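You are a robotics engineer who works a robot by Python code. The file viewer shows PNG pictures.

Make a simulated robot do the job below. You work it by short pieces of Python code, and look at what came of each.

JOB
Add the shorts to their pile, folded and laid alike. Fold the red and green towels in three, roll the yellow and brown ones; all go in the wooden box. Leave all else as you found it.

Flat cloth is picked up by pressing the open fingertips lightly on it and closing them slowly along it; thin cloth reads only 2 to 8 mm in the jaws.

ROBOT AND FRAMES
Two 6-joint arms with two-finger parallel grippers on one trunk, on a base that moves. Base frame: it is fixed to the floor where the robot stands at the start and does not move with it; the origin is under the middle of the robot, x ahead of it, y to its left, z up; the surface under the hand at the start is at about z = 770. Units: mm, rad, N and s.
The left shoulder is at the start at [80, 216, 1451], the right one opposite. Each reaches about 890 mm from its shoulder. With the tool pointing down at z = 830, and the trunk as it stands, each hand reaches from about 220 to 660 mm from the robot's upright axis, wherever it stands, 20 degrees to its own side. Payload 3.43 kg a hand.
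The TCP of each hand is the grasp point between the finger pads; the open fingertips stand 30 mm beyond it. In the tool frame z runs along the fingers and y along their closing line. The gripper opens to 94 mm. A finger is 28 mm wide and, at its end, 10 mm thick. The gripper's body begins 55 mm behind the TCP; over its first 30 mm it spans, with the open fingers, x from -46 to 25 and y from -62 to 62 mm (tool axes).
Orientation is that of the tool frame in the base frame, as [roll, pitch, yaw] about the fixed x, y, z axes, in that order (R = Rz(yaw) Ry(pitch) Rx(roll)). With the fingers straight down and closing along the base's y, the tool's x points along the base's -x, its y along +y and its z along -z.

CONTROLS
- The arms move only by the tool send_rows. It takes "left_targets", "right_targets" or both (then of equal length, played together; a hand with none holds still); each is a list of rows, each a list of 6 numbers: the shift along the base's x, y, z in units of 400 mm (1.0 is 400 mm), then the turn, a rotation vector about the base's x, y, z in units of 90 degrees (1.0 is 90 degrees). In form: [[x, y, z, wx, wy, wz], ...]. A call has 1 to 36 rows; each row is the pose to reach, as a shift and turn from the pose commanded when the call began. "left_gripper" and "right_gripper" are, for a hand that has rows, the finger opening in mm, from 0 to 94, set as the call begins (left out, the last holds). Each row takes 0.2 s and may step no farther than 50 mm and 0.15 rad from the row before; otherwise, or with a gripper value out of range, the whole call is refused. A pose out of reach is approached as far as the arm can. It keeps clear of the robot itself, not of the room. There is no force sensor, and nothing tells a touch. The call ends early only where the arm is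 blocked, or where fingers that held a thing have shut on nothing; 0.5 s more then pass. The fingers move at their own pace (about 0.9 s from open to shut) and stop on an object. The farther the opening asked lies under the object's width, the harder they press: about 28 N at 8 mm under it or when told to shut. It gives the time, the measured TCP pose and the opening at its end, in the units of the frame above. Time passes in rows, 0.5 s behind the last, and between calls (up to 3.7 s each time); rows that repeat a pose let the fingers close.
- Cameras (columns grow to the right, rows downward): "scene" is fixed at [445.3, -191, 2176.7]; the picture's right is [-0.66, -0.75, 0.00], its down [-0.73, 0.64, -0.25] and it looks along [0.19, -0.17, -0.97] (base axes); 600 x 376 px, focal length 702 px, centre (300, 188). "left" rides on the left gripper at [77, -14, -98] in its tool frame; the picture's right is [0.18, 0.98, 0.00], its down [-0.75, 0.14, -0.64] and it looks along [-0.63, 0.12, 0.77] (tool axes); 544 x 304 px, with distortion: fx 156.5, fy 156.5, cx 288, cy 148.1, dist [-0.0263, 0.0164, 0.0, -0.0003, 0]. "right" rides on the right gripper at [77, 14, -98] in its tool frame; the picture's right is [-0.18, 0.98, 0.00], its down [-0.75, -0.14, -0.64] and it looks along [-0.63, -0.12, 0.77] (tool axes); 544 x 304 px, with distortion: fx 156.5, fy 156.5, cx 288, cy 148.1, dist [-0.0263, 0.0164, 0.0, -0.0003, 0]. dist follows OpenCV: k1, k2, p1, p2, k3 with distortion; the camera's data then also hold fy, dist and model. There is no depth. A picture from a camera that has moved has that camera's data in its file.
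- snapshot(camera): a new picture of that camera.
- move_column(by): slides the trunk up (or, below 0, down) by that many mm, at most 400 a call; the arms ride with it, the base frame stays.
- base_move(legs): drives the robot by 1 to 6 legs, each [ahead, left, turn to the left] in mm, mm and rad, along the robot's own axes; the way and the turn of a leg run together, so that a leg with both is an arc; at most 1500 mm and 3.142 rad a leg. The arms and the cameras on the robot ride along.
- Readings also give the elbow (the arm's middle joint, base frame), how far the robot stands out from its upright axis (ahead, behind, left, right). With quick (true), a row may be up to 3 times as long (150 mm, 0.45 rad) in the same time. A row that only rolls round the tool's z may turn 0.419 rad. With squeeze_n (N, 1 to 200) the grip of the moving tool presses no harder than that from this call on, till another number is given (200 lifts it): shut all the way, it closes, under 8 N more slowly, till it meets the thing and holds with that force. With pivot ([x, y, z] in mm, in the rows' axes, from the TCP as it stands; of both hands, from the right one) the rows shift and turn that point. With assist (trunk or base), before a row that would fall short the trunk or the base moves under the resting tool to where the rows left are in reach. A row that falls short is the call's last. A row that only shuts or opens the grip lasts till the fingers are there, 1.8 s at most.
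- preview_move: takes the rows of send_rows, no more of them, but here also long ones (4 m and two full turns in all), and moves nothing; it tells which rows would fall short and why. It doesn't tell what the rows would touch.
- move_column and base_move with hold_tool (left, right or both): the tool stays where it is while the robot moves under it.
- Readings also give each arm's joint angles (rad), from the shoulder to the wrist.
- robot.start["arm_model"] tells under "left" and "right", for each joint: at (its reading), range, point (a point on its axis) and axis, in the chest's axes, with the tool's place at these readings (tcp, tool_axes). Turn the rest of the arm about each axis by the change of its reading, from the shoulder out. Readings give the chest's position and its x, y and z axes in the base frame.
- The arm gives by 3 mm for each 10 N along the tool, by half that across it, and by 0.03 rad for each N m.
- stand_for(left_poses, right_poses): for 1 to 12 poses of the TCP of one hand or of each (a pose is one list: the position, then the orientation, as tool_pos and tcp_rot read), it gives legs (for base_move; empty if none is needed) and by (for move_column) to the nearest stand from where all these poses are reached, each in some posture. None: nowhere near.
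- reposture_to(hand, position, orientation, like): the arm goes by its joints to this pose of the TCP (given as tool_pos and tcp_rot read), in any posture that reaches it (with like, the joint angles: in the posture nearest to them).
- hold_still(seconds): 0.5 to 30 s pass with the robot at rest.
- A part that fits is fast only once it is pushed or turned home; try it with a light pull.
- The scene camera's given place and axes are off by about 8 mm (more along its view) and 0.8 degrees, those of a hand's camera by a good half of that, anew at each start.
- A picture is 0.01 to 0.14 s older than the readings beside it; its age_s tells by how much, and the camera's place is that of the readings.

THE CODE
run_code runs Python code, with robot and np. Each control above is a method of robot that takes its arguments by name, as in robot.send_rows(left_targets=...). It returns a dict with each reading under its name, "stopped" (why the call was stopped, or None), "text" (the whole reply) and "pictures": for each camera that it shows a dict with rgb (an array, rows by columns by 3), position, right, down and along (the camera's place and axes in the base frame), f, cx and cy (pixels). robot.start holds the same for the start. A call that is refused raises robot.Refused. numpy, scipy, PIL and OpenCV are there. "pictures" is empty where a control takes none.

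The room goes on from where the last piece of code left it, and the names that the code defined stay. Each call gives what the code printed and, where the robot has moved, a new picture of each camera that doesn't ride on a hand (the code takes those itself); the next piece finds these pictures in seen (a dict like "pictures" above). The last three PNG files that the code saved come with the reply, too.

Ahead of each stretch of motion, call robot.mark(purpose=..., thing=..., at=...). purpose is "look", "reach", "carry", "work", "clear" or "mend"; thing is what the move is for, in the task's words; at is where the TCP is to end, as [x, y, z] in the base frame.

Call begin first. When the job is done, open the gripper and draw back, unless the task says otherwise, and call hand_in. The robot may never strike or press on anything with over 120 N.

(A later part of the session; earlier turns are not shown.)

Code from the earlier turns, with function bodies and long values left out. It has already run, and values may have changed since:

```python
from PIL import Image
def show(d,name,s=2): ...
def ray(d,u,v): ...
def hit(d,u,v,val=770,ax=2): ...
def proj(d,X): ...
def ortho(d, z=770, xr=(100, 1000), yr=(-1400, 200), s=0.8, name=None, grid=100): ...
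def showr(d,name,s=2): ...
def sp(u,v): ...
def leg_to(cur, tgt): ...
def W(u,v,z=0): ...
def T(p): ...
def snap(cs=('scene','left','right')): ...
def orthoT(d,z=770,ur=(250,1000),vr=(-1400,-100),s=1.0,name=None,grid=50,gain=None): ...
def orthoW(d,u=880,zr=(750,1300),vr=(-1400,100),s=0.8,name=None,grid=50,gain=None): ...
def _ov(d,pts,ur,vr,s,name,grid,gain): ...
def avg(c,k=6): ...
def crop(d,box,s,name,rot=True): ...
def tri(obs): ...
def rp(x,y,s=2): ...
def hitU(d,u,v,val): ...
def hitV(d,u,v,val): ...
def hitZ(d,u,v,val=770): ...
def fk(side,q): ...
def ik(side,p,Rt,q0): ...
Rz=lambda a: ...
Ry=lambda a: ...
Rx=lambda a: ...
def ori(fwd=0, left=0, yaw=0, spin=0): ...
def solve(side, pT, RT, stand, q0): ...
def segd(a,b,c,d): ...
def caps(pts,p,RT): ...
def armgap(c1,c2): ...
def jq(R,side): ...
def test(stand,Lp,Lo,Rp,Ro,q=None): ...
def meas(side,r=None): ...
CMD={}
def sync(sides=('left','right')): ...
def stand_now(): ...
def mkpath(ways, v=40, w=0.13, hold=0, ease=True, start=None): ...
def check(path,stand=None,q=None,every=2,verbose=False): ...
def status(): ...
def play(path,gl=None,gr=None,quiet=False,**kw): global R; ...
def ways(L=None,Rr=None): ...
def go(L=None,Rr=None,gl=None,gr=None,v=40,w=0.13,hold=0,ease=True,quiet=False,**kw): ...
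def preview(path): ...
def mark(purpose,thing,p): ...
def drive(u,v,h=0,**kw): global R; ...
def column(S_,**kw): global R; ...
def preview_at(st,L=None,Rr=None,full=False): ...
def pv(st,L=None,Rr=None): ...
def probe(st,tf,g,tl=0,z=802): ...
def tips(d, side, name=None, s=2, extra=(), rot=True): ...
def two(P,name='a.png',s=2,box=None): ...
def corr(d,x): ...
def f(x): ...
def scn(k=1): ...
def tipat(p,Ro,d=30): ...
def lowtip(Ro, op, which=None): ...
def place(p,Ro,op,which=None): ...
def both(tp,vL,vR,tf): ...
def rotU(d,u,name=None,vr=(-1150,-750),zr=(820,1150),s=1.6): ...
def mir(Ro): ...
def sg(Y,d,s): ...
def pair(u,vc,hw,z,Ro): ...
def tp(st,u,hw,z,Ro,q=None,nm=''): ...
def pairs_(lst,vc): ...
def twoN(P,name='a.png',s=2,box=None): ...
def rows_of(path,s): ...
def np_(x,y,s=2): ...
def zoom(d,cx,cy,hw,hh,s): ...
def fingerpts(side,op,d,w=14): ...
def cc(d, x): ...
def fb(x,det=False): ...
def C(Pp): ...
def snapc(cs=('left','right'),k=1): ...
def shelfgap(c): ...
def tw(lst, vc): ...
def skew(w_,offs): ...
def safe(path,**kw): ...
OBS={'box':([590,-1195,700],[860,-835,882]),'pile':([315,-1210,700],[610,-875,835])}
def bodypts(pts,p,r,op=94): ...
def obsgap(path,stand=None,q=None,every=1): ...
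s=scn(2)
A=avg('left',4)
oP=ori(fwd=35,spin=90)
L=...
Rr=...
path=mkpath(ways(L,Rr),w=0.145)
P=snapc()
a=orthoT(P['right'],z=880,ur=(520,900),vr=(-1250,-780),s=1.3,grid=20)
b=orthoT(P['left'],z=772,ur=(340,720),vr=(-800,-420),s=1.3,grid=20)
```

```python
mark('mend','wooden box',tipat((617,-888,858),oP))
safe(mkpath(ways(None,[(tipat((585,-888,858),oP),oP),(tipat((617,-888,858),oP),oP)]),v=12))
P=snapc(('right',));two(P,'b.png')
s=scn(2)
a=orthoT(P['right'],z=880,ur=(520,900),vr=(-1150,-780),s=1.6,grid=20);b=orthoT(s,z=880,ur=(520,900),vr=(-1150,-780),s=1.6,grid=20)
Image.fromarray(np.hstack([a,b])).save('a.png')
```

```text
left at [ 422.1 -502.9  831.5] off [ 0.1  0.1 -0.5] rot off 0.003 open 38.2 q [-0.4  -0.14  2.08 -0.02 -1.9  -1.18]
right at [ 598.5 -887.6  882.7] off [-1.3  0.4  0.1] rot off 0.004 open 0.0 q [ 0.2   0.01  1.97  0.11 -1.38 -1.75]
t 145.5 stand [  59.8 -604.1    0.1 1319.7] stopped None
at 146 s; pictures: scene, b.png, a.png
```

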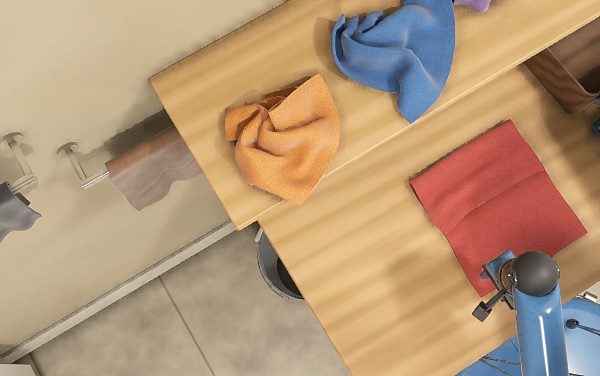

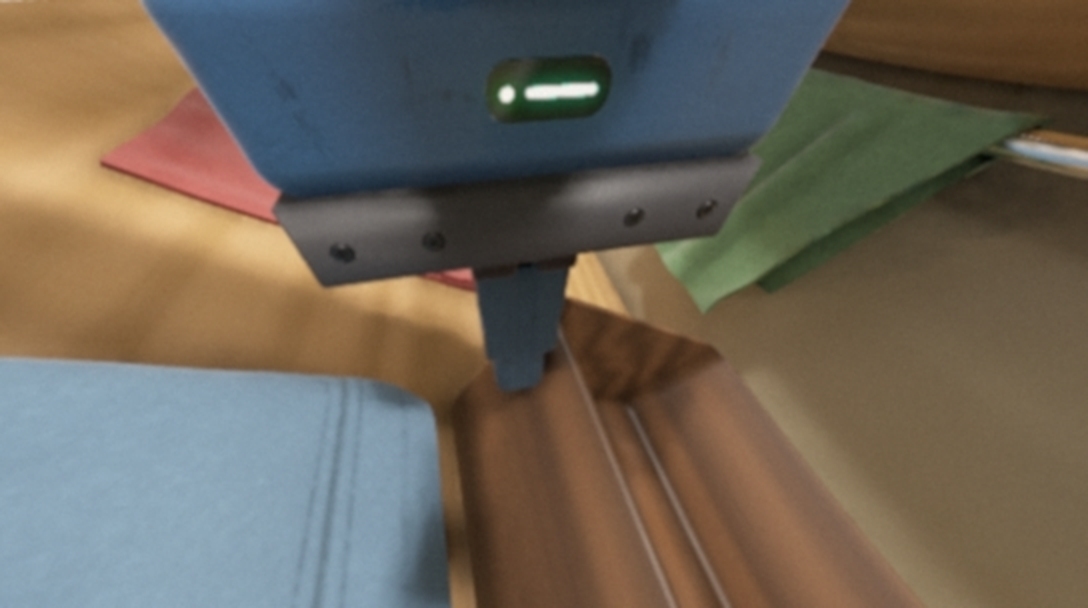

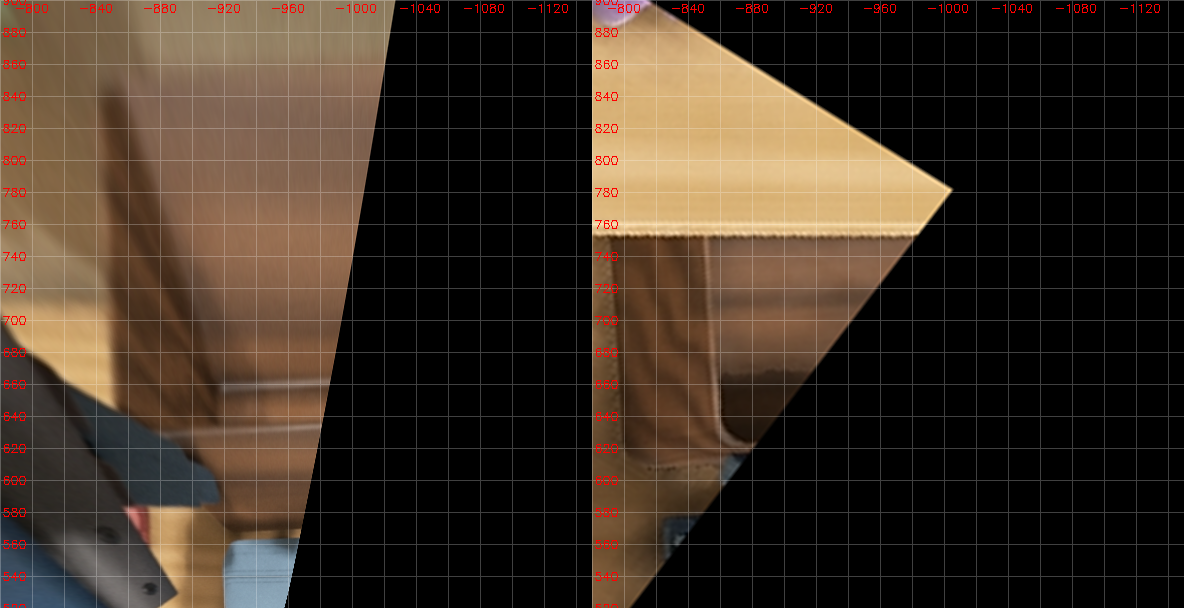

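```python
OBS['box']=([615,-1195,700],[860,-843,882])
oL=ori(spin=-90);oR=ori(spin=90)
L=[((424,-501,828),ori(spin=-90,fwd=2)),((426,-498,822),oL),((426,-497,815),oL),((426,-497,799.5),oL)]
Rr=[((540,-850,895),ori(spin=90,fwd=30)),((440,-735,850),ori(spin=90,fwd=12)),((421,-717,818),oR),((421,-717,799.5),oR)]
path=mkpath(ways(L,Rr),v=30);obsgap(path,every=2)
mark('reach','red towel',Rr[-1][0])
safe(path,gr=38)
P=snapc();two(P,'a.png',s=3,box=(130,120,410,270))
go([((426,-497,799),oL)],[((421,-717,799),oR)],gl=0,gr=0,hold=8,squeeze_n=7.5)
P=snapc();two(P,'b.png',s=3,box=(130,120,410,270))
```

```text
{'lbox': 323, 'lpile': 330, 'ltable': 84, 'rbox': 78, 'rpile': 63, 'rtable': 84}
left at [ 426.1 -497.   802.8] off [0.1 0.  3.3] rot off 0.011 open 38.6 q [-0.36 -0.13  1.98  0.   -1.84 -1.21]
right at [ 420.3 -716.8  802.6] off [-0.7  0.2  3.1] rot off 0.010 open 38.1 q [-0.36 -0.15  2.   -0.01 -1.84 -1.21]
t 148.3 stand [  58.  -604.4    0.1 1320.1] stopped None
left at [ 427.9 -497.8  802.8] off [ 1.9 -0.8  3.8] rot off 0.011 open 10.6 q [-0.36 -0.13  1.98 -0.   -1.84 -1.21]
right at [ 422.  -716.1  802.6] off [1.  0.9 3.6] rot off 0.012 open 9.0 q [-0.36 -0.15  2.   -0.01 -1.84 -1.21]
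t 152.6 stand [  59.3 -604.2    0.1 1319.7] stopped None
at 153 s; pictures: scene, a.png, b.png
```

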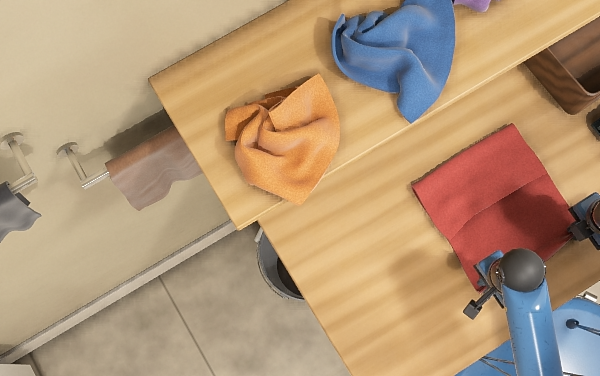

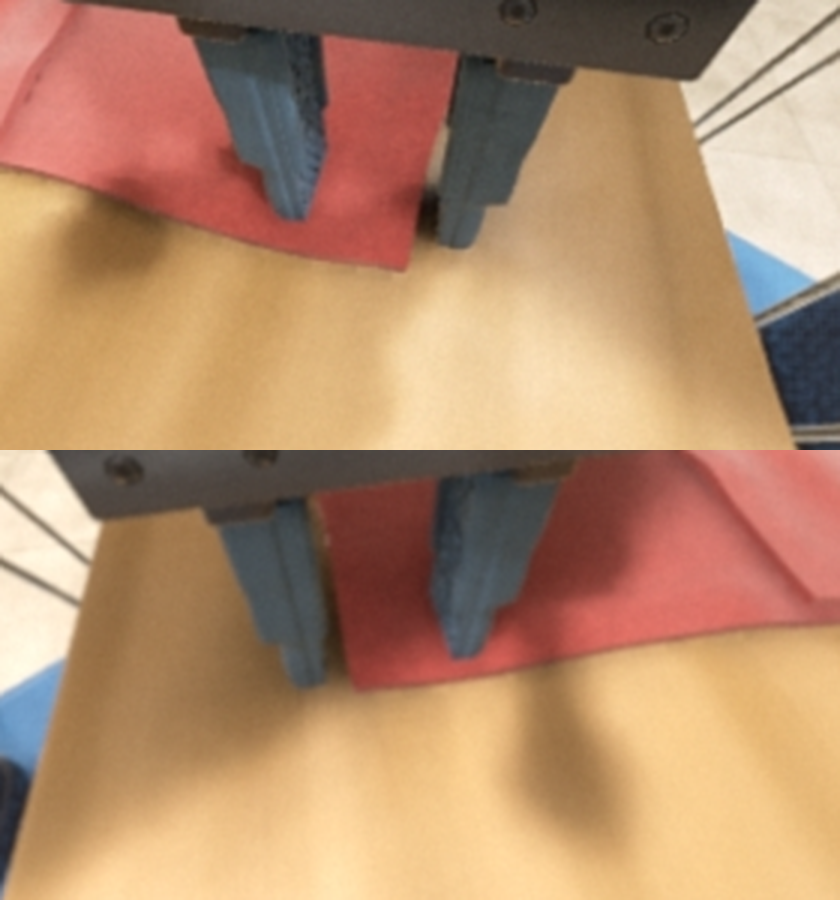

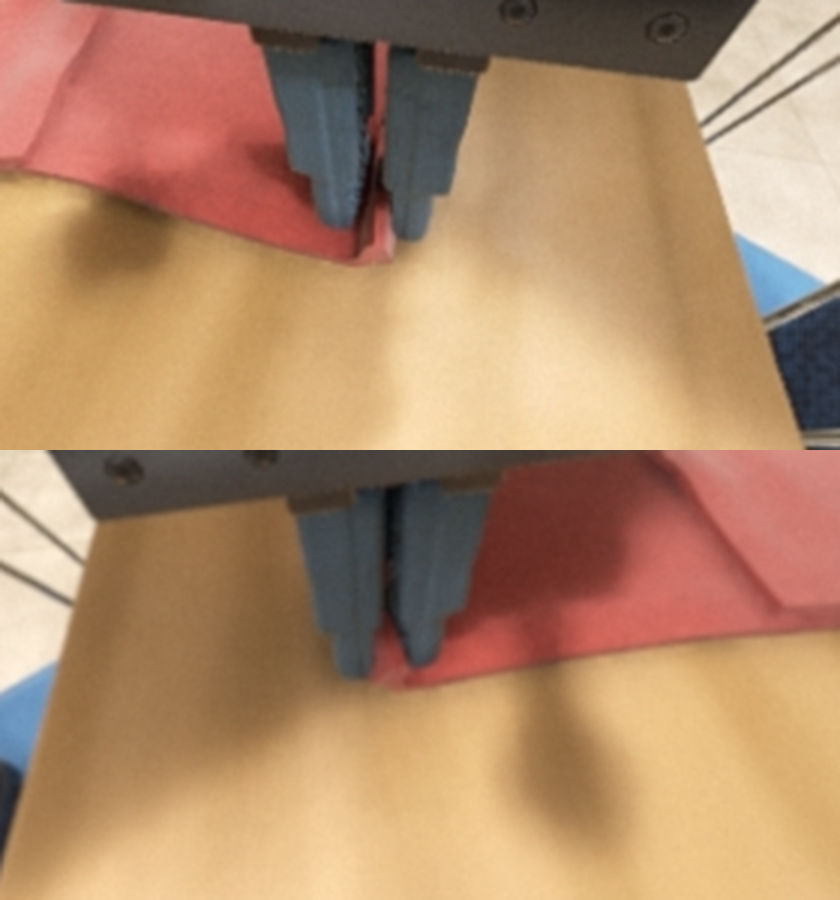

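```python
def bothd(tp,vL,vR,tf,dR=0):
    L,Rr=both(tp,vL,vR,tf); return ways(L,[(p+[dR,0,0],r) for p,r in Rr])
w_=bothd([(428,782),(468,838),(535,864),(600,838),(638,786)],-500,-719,[1,8,8,-3,-14],dR=-2)
w_['left'][0]=(w_['left'][0][0]+[0,3,0],w_['left'][0][1]); w_['right'][0]=(w_['right'][0][0]+[-3,2,0],w_['right'][0][1])
for i,dv in ((2,-3),(3,-5),(4,-6)):
    for s_ in w_: w_[s_][i]=(w_[s_][i][0]+[0,dv,0],w_[s_][i][1])
path=mkpath(w_,v=22); path={s:[(CMD[s][0]+[0,0,2],CMD[s][1])]*2+path[s] for s in path}
check(path);obsgap(path,every=2)
mark('work','red towel',w_['left'][-1][0])
safe(path,gl=0,gr=0,squeeze_n=25)
P=snapc();two(P,'b.png')
s=scn(2);orthoT(s,z=778,ur=(330,780),vr=(-830,-380),s=2,name='a.png');
```

```text
rows 18 {'e': 0.0, 'm': 0.01, 'gap': 128.86, 'shelf': 51.53, 'dq': 0.17, 'low': 874.0} end q [-0.21  0.66  0.89  0.05 -1.79 -1.36] [-0.17  0.63  0.95  0.04 -1.82 -1.4 ]
{'lbox': 291, 'lpile': 327, 'ltable': 83, 'rbox': 20, 'rpile': 74, 'rtable': 83}
left at [ 645.9 -506.   814.4] off [ 0.6 -0.  -0.7] rot off 0.003 open 4.2 q [-0.21  0.65  0.91  0.05 -1.8  -1.36]
right at [ 642.6 -725.3  814.3] off [-0.6 -0.3 -0.8] rot off 0.007 open 4.3 q [-0.17  0.62  0.97  0.04 -1.82 -1.4 ]
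t 156.6 stand [  60.8 -604.3    0.1 1319.7] stopped None
at 157 s; pictures: scene, b.png, a.png
```

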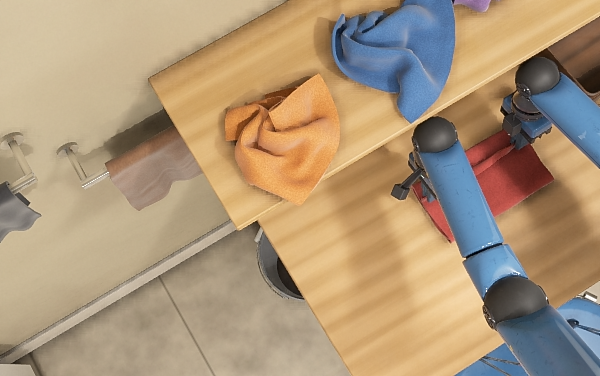

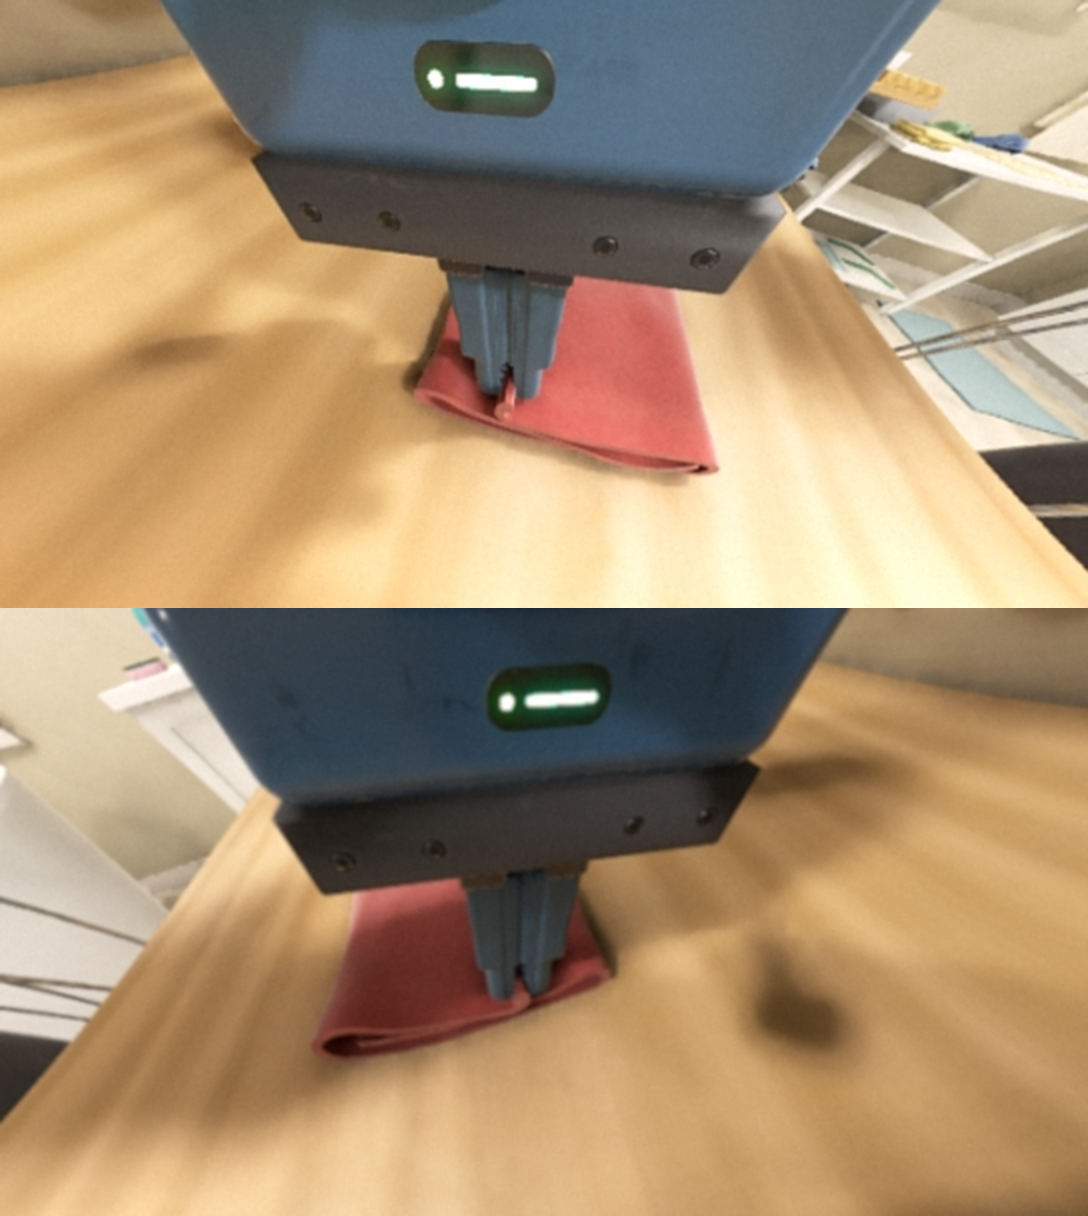

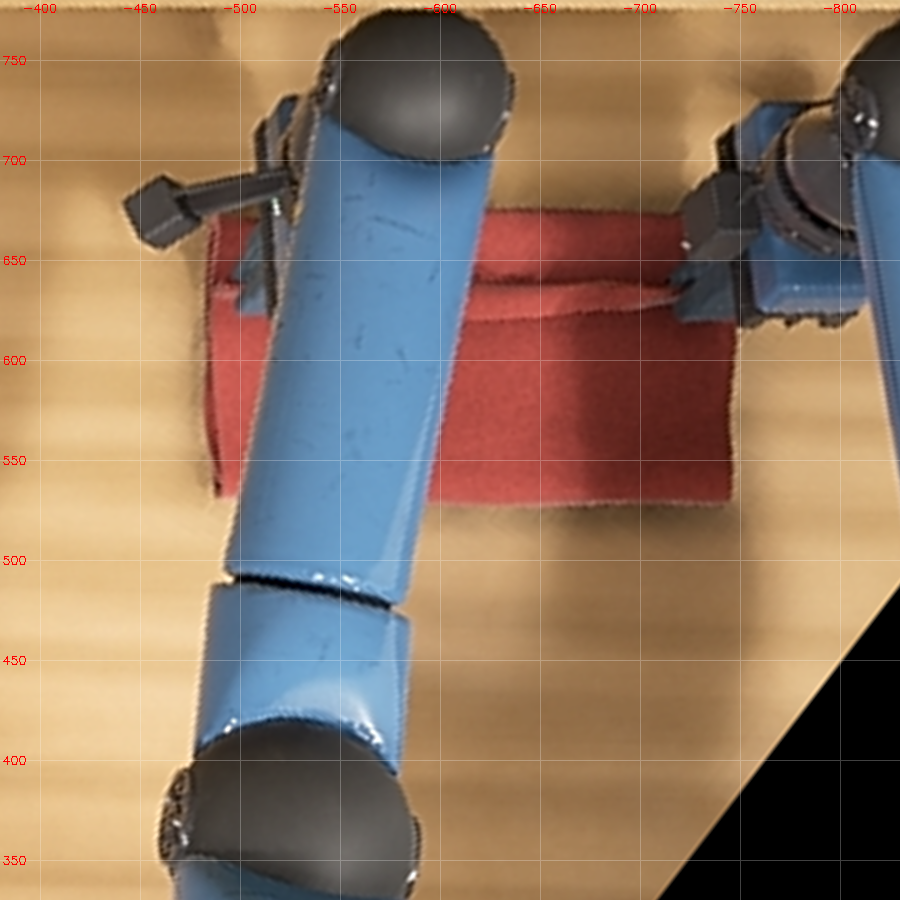

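```python
w_=bothd([(642,789)],-506,-725,[-3],dR=-2)
mark('clear','red towel',w_['left'][-1][0])
safe(mkpath(w_,v=10,w=0.07,hold=1),gl=56,gr=56,squeeze_n=200)
P=snapc();two(P,'b.png',s=3,box=(130,120,410,270))
s=scn(2);orthoT(s,z=778,ur=(480,730),vr=(-830,-420),s=2,name='a.png');
```

```text
left at [ 644.2 -506.6  818.7] off [ 0.6 -0.6 -0.3] rot off 0.011 open 55.7 q [-0.22  0.52  1.18  0.02 -1.75 -1.35]
right at [ 641.2 -725.4  818.1] off [-0.3 -0.4 -0.9] rot off 0.002 open 56.3 q [-0.18  0.48  1.23  0.01 -1.76 -1.39]
t 158.2 stand [  60.6 -604.2    0.1 1319.7] stopped None
at 158 s; pictures: scene, b.png, a.png
```

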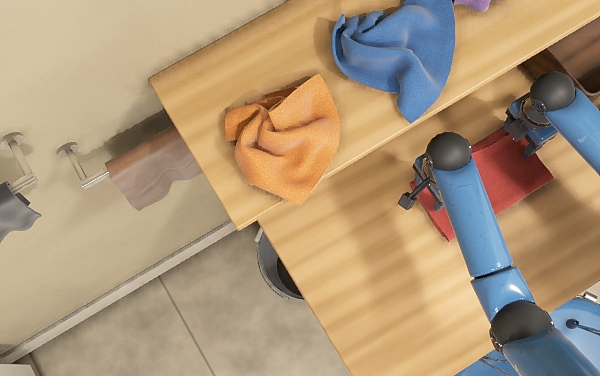

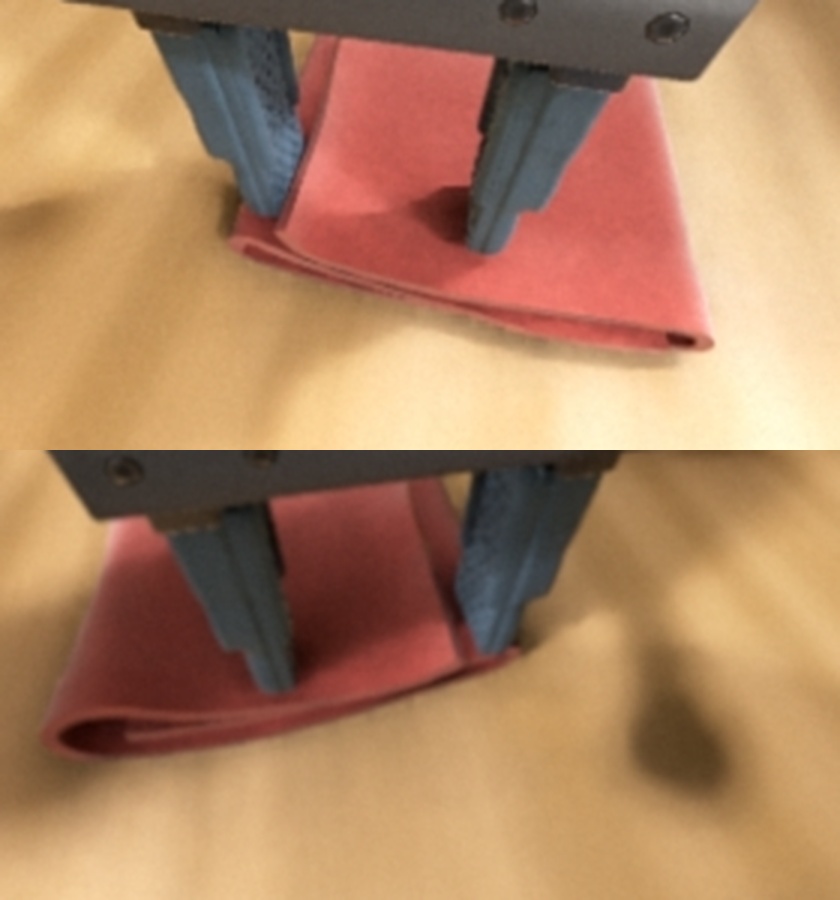

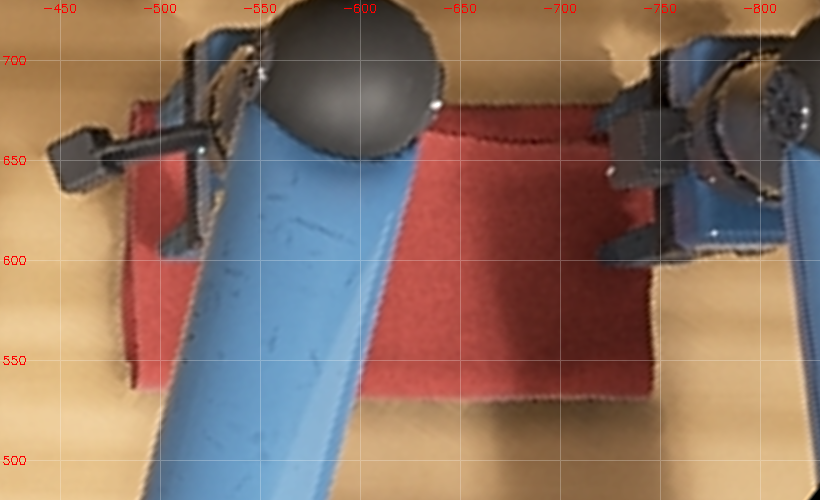

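```python
oL=ori(spin=-90);oR=ori(spin=90)
mark('reach','red towel',(654,-512,804))
safe(mkpath(ways([((654,-512,816),oL),((654,-512,803),oL)],[((654,-721,816),oR),((654,-721,803),oR)]),v=10))
go([((654,-512,802),oL)],[((654,-721,802),oR)],gl=0,gr=0,hold=15,squeeze_n=7.5)
P=snapc();two(P,'b.png',s=3,box=(130,120,410,270))
```

```text
left at [ 654.4 -512.4  808. ] off [ 0.4 -0.4  5. ] rot off 0.011 open 55.7 q [-0.24  0.52  1.12  0.   -1.66 -1.34]
right at [ 653.4 -721.1  808.2] off [-0.6 -0.1  5.2] rot off 0.002 open 56.3 q [-0.19  0.49  1.17  0.   -1.67 -1.38]
t 159.5 stand [  57.6 -604.1    0.1 1320.1] stopped None
left at [ 653.  -512.9  808.3] off [-1.  -0.9  6.3] rot off 0.008 open 22.2 q [-0.24  0.52  1.13  0.   -1.66 -1.34]
right at [ 652.1 -720.6  808. ] off [-1.9  0.4  6. ] rot off 0.005 open 23.4 q [-0.19  0.49  1.17 -0.   -1.67 -1.38]
t 163.0 stand [  56.6 -604.2    0.1 1319.7] stopped None
at 163 s; pictures: scene, b.png
```

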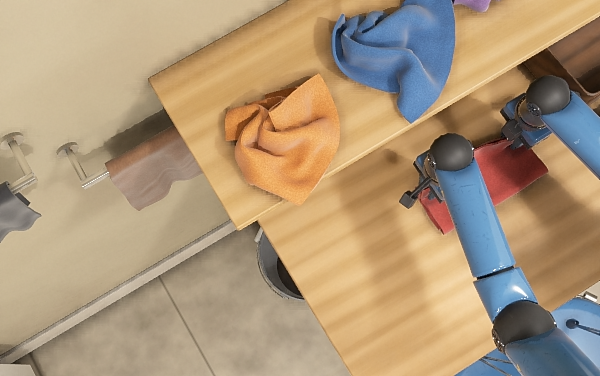

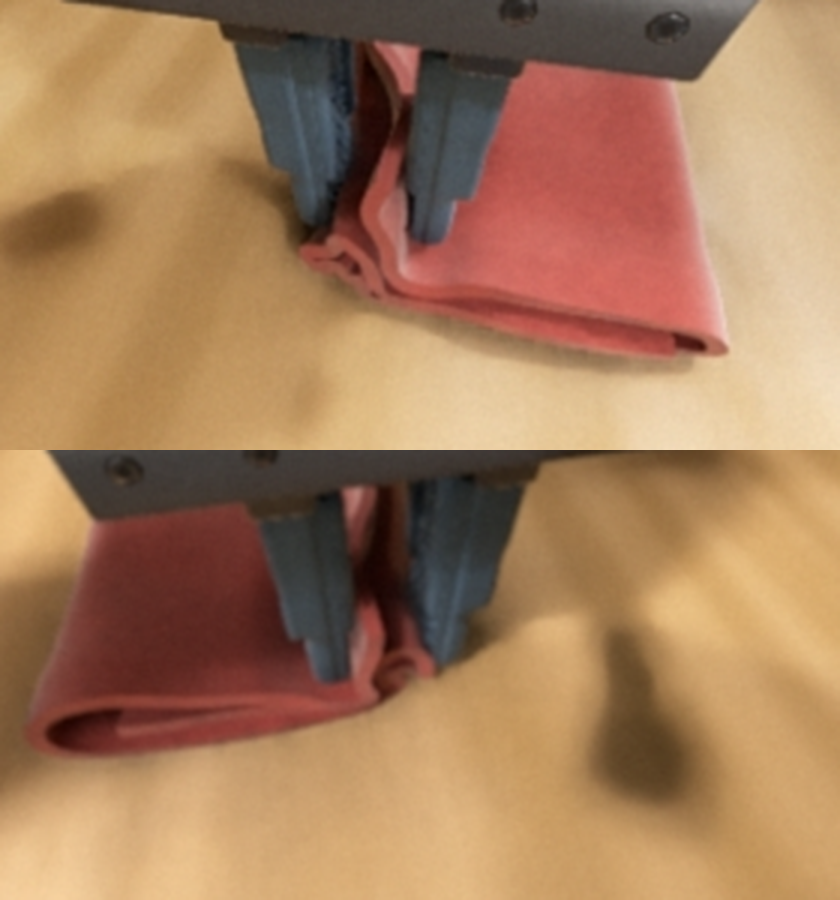

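```python
go([((654,-512,805),oL)],[((654,-721,805),oR)],gl=0,gr=0,hold=3,squeeze_n=28)
P=snapc();two(P,'a.png',s=3,box=(130,120,410,270))
w_=bothd([(648,830)],-512,-721,[8])
mark('carry','red towel',w_['left'][-1][0])
safe(mkpath(w_,v=18))
P=snapc();two(P,'b.png',s=3,box=(130,120,410,270))
```

```text
left at [ 653.4 -513.   809. ] off [-0.6 -1.   4. ] rot off 0.009 open 13.1 q [-0.24  0.52  1.13  0.   -1.66 -1.34]
right at [ 652.9 -720.3  808.9] off [-1.1  0.7  3.9] rot off 0.004 open 14.2 q [-0.19  0.49  1.18  0.   -1.67 -1.38]
t 164.7 stand [  58.  -604.2    0.1 1319.7] stopped None
left at [ 644.7 -512.   859.5] off [ 0.9 -0.  -0.2] rot off 0.008 open 13.0 q [-0.25  0.41  1.46 -0.03 -1.75 -1.33]
right at [ 643.8 -720.7  859.3] off [-0.   0.3 -0.4] rot off 0.008 open 13.0 q [-0.2   0.39  1.5  -0.03 -1.75 -1.36]
t 166.0 stand [  60.5 -604.     0.1 1319.7] stopped None
at 167 s; pictures: scene, a.png, b.png
```

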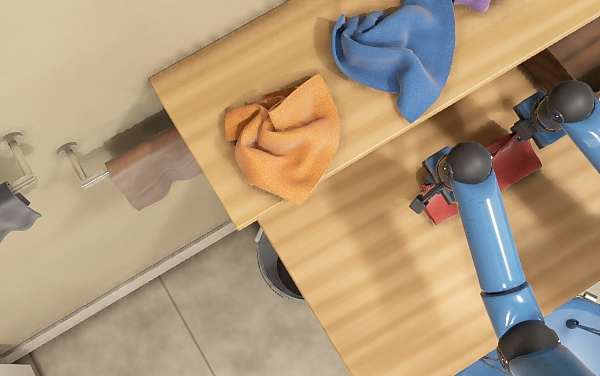

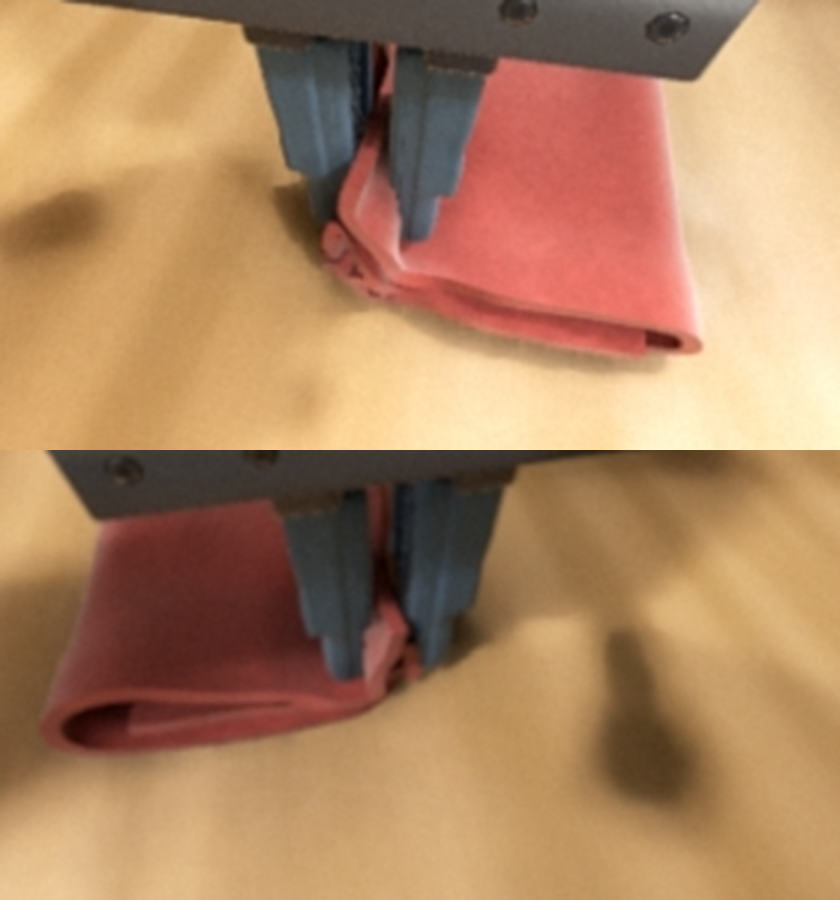

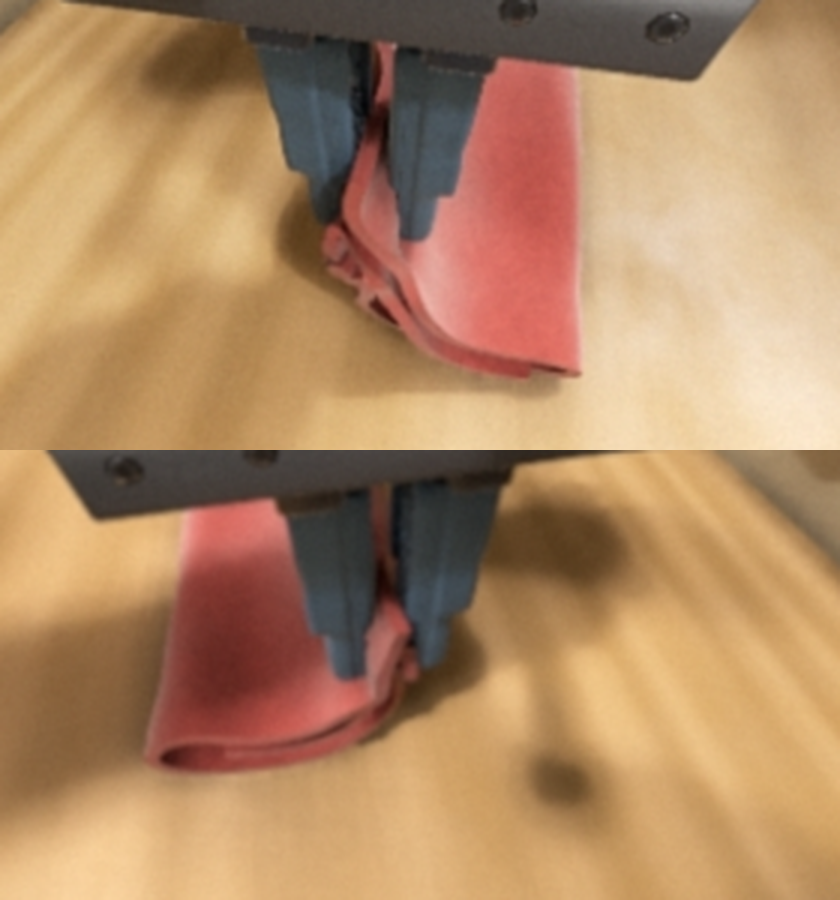

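```python
w_=bothd([(640,905),(640,996)],-512,-721,[22,36])
path=mkpath(w_,v=30);check(path);obsgap(path,every=2)
mark('carry','red towel',w_['left'][-1][0])
safe(path)
st=stand_now()
mark('carry','red towel',w_['left'][-1][0]+[0,-399,0])
drive(st[0],st[1]-399,0)
P=snapc();two(P,'b.png')
a=orthoT(P['left'],z=880,ur=(560,900),vr=(-1230,-800),s=1.45,grid=20);b=orthoT(P['right'],z=880,ur=(560,900),vr=(-1230,-800),s=1.45,grid=20)
Image.fromarray(np.hstack([a,b])).save('a.png')
a=orthoT(P['left'],z=805,ur=(280,640),vr=(-1240,-840),s=1.55,grid=20);b=orthoT(P['right'],z=805,ur=(280,640),vr=(-1240,-840),s=1.55,grid=20)
Image.fromarray(np.hstack([a,b])).save('c.png')
```

```text
rows 7 {'e': 0.0, 'm': 0.23, 'gap': 118.93, 'shelf': 49.04, 'dq': 0.13, 'low': 924.41} end q [-0.33  0.28  2.1  -0.2  -1.77 -1.34] [-0.26  0.26  2.12 -0.16 -1.77 -1.39]
{'lbox': 289, 'lpile': 328, 'ltable': 147, 'rbox': 72, 'rpile': 126, 'rtable': 147}
left at [ 622.7 -512.4 1019.7] off [ 0.4 -0.4 -0.6] rot off 0.008 open 12.5 q [-0.33  0.29  2.09 -0.19 -1.78 -1.35]
right at [ 621.6 -720.8 1020.1] off [-0.8  0.2 -0.2] rot off 0.008 open 10.6 q [-0.27  0.27  2.12 -0.16 -1.78 -1.38]
t 168.4 stand [  60.5 -604.2    0.1 1319.7] stopped None
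left at [ 623.7 -914.2 1019.8] off [0. 0. 0.] rot off 0.000 open 12.5 q [-0.33  0.29  2.09 -0.19 -1.78 -1.35]
right at [  622.6 -1122.4  1019.6] off [0. 0. 0.] rot off 0.000 open 10.6 q [-0.27  0.26  2.12 -0.16 -1.78 -1.38]
t 171.9 stand [   61.3 -1005.4    -0.   1319.7] stopped None
at 172 s; pictures: scene, b.png, a.png, c.png
```

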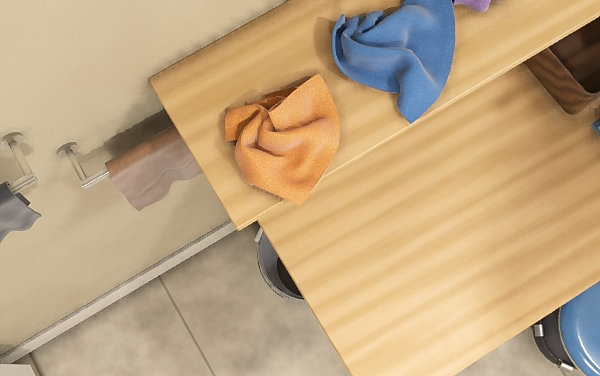

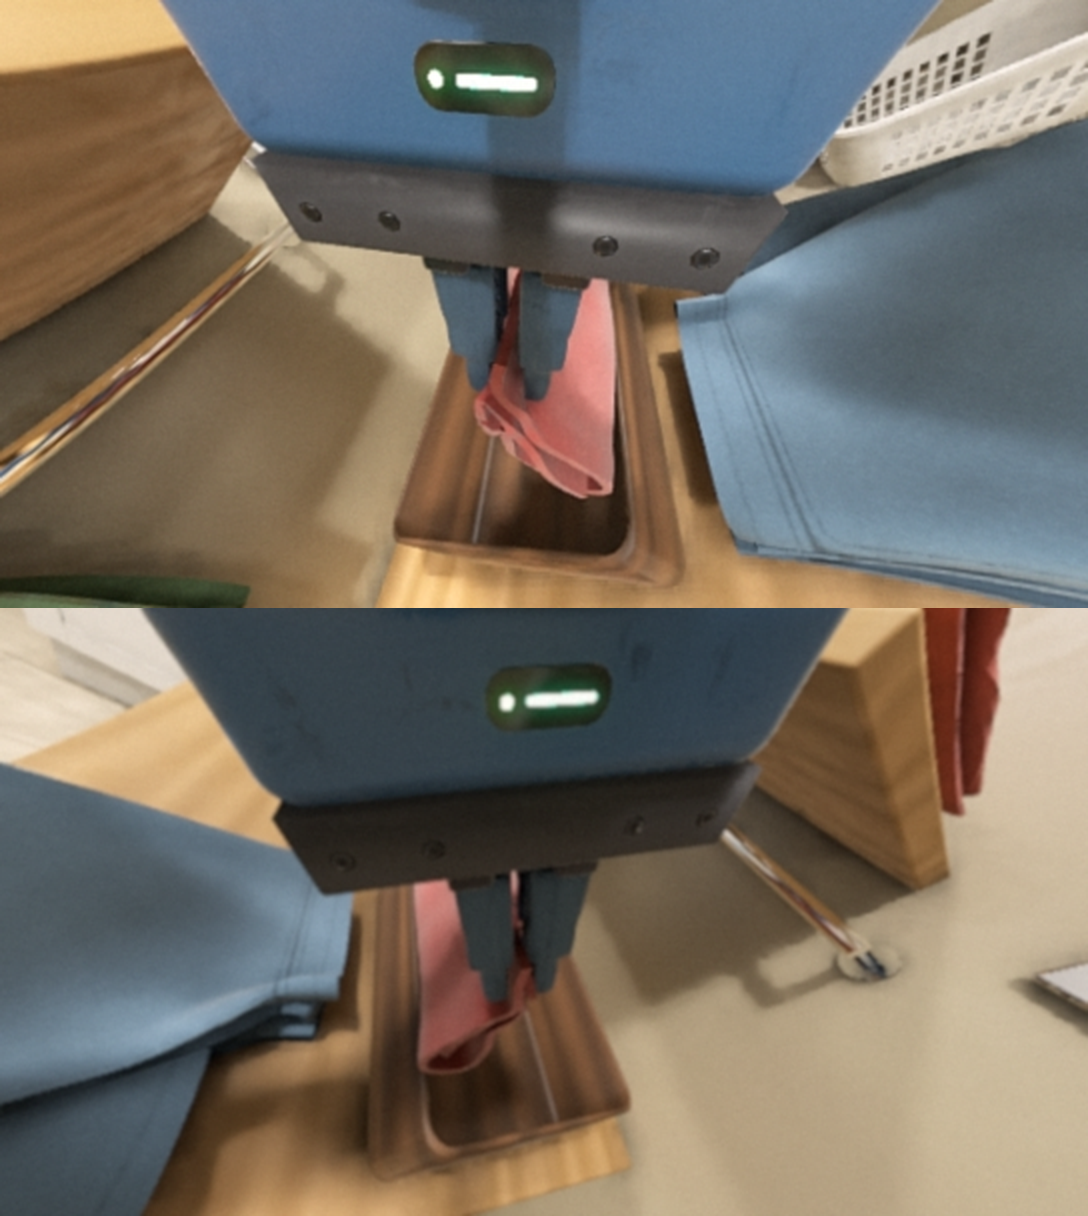

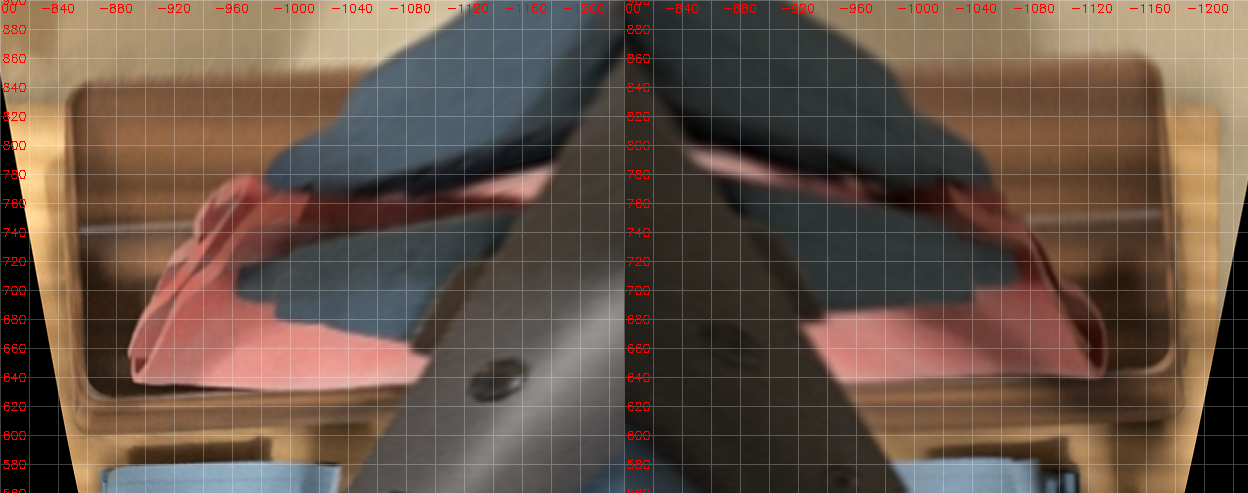

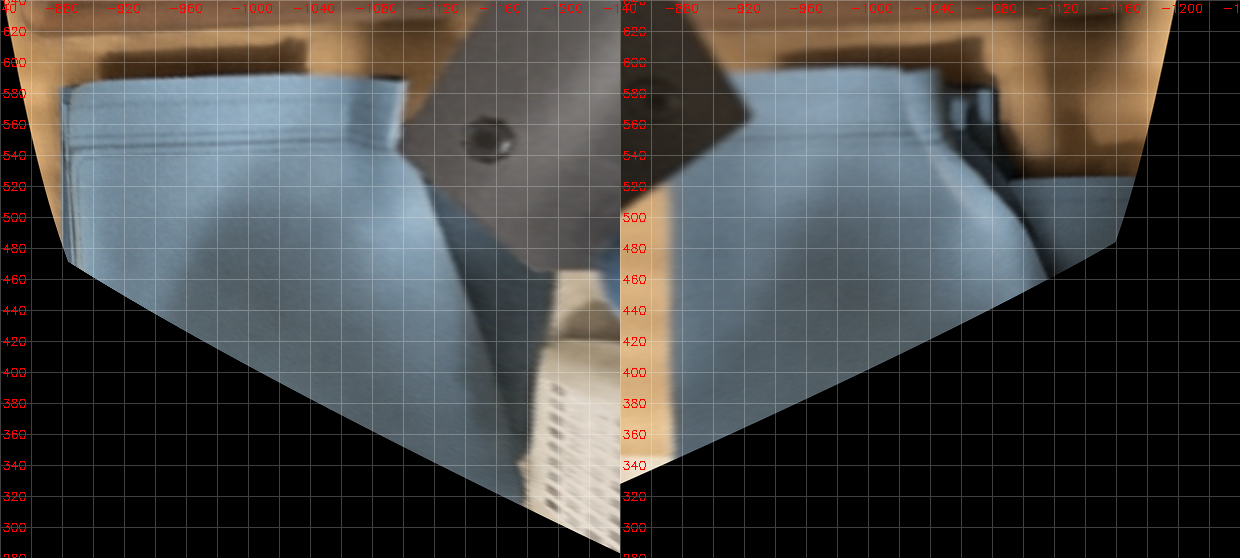

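```python
BOX=dict(c=np.array([741.,-1015.]),a=np.radians(3.0),hu=112,hv=165,t=9,top=880)
def bx(u,v,z):  # box axes -> table axes
    a=BOX['a']; return np.array([BOX['c'][0]+u*np.cos(a)-v*np.sin(a),BOX['c'][1]+u*np.sin(a)+v*np.cos(a),z])
def walldist(X):
    a=BOX['a']; d=X[...,:2]-BOX['c']; u=np.abs(d[...,0]*np.cos(a)+d[...,1]*np.sin(a)); v=np.abs(-d[...,0]*np.sin(a)+d[...,1]*np.cos(a))
    out=np.hypot(np.maximum(u-BOX['hu'],0),np.maximum(v-BOX['hv'],0)); inn=np.maximum(np.minimum(BOX['hu']-BOX['t']-u,BOX['hv']-BOX['t']-v),0)
    return np.hypot(np.maximum(out,inn),np.maximum(X[...,2]-BOX['top'],0))
def handcloud(op):
    pts=[]
    for x in np.linspace(-46,25,6):
        for y in np.linspace(-62,62,9):
            for z in(-55,-70,-85,-105,-120): pts.append([x,y*(1 if z>-100 else .85),z,0])
    for sgn in(1,-1):
        for x in(-14,14):
            for z,tk in((30,10),(10,12),(5,16),(-20,18),(-50,20)): pts+=[[x,sgn*op/2,z,0],[x,sgn*(op/2+tk),z,0]]
    for z in(-130,-160,-185,-205): pts.append([0,0,z,46])
    pts+=[[84,0,-108,30],[55,0,-115,12]]
    return np.array(pts,float)
def boxgap(path,op):
    hc=handcloud(op)
    for s in path:
        best=(1e9,);sh=1e9
        for i,(p,r) in enumerate(path[s]):
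            X=p+hc[:,:3]@r.T; d=walldist(X)-hc[:,3]; k=d.argmin()
            if d[k]<best[0]: best=(round(d[k],1),i,hc[k,:3].round())
            sh=min(sh,(np.hypot(np.maximum(686-X[:,0],0),np.maximum(1148-X[:,2],0))-hc[:,3]).min())
        print(s,'box gap',best,'shelf gap %.0f'%sh)
def inbox(lst,hw=104,dv=0):
    L=[];Rr=[]
    for u,z,t in lst:
        a=Rz(np.degrees(BOX['a'])); oL=a@ori(fwd=t,spin=-90);oR=a@ori(fwd=t,spin=90)
        L.append((tipat(bx(u,hw+dv,z),oL),oL));Rr.append((tipat(bx(u,-hw+dv,z),oR),oR))
    return ways(L,Rr)
w_=inbox([(-72,975,34),(-62,915,26),(-58,880,19),(-12,834,12),(36,790,14)])
path=mkpath(w_,v=20);check(path);boxgap(path,13);preview(path)
```

```text
rows 15 {'e': 0.0, 'm': 0.24, 'gap': 117.64, 'shelf': 27.87, 'dq': 0.14, 'low': 889.2} end q [-0.21  0.74  0.75 -0.07 -1.26 -1.3 ] [-0.17  0.78  0.68 -0.03 -1.22 -1.45]
left box gap (np.float64(19.6), 14, array([  84.,    0., -108.])) shelf gap 35
right box gap (np.float64(19.6), 14, array([  84.,    0., -108.])) shelf gap 32
every row is in reach
at 172 s; pictures: scene
```

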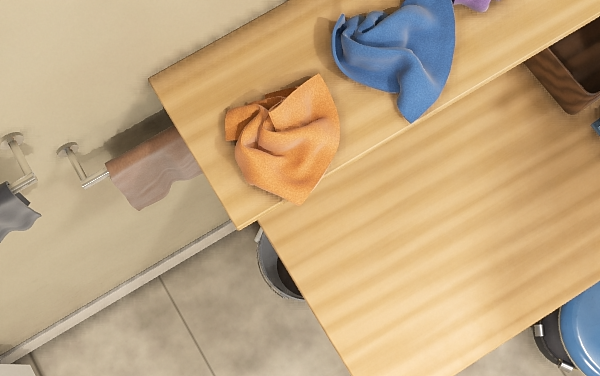

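```python
mark('carry','red towel',w_['left'][-1][0])
safe(path)
P=snapc();two(P,'b.png',s=3,box=(110,110,430,290))
```

```text
left at [ 763.3 -909.3  819.7] off [-0.9  0.4  0.6] rot off 0.006 open 12.0 q [-0.21  0.74  0.75 -0.06 -1.27 -1.3 ]
right at [  774.  -1116.9   820.4] off [-1.2  0.5  1.3] rot off 0.002 open 10.6 q [-0.17  0.78  0.7  -0.03 -1.23 -1.44]
t 175.6 stand [   60.5 -1005.1    -0.   1319.7] stopped None
at 176 s; pictures: scene, b.png
```

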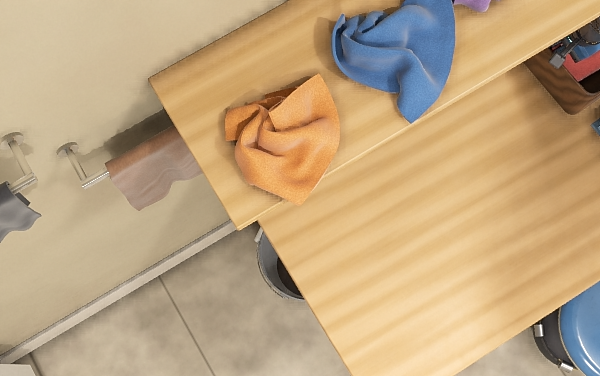

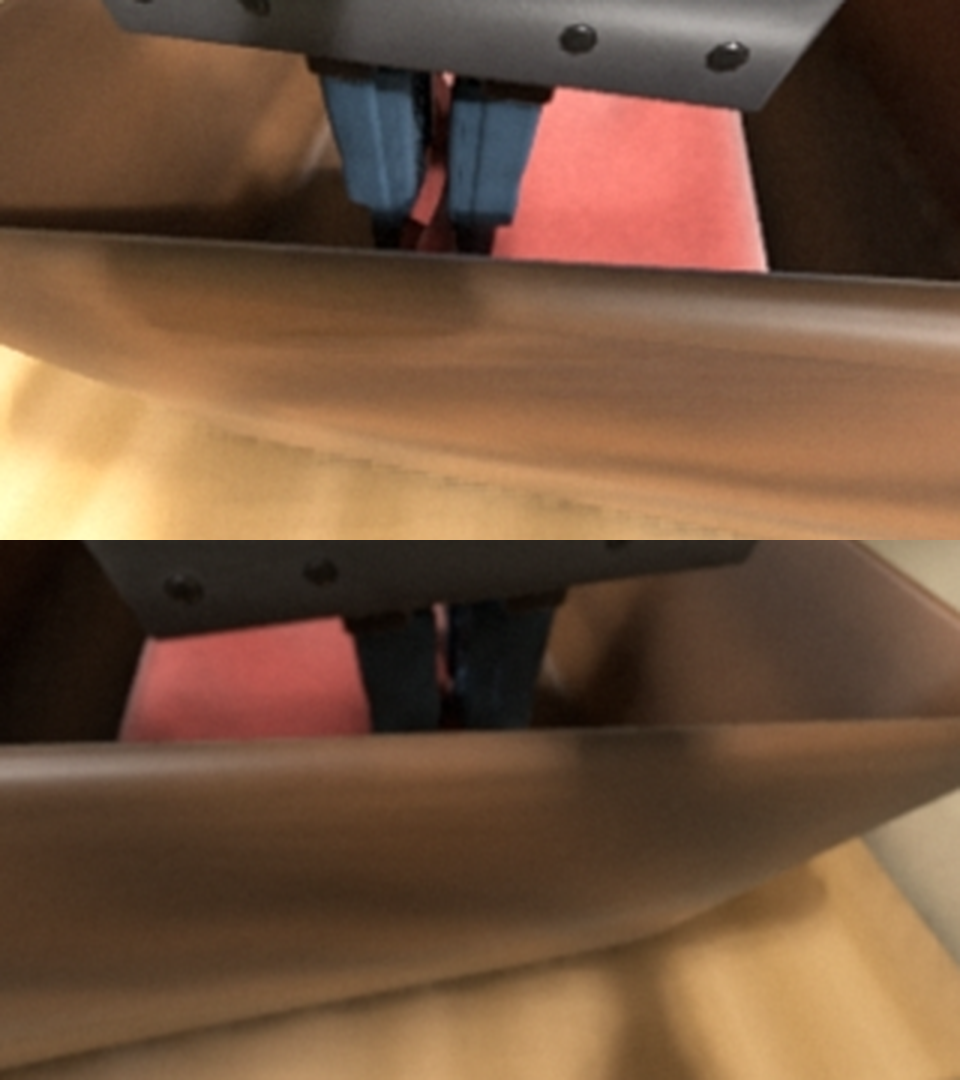

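```python
w_=inbox([(38,797,12),(38,808,12),(10,870,16),(-30,925,24)])
path=mkpath(w_,v=22); path={s:[(CMD[s][0]+[1,0,2],CMD[s][1]),(CMD[s][0]+[2,0,5],CMD[s][1])]+path[s] for s in path}
boxgap(path,66)
mark('clear','red towel',w_['left'][-1][0])
safe(path,gl=66,gr=66,squeeze_n=200)
P=snapc(k=2);two(P,'b.png')
a=orthoT(P['left'],z=788,ur=(600,900),vr=(-1230,-800),s=1.45,grid=20);b=orthoT(P['right'],z=788,ur=(600,900),vr=(-1230,-800),s=1.45,grid=20)
Image.fromarray(np.hstack([a,b])).save('a.png')
```

```text
left box gap (np.float64(21.3), 0, array([  84.,    0., -108.])) shelf gap -0
right box gap (np.float64(21.4), 0, array([  84.,    0., -108.])) shelf gap -7
left at [ 693.  -912.7  952. ] off [-0.4  0.6 -0.4] rot off 0.005 open 66.2 q [-0.26  0.45  1.65 -0.13 -1.7  -1.3 ]
right at [  704.2 -1120.1   952.3] off [-0.1  0.9 -0.1] rot off 0.004 open 66.1 q [-0.2   0.47  1.63 -0.06 -1.68 -1.44]
t 178.5 stand [   61.3 -1005.1    -0.   1319.7] stopped None
at 178 s; pictures: scene, b.png, a.png
```

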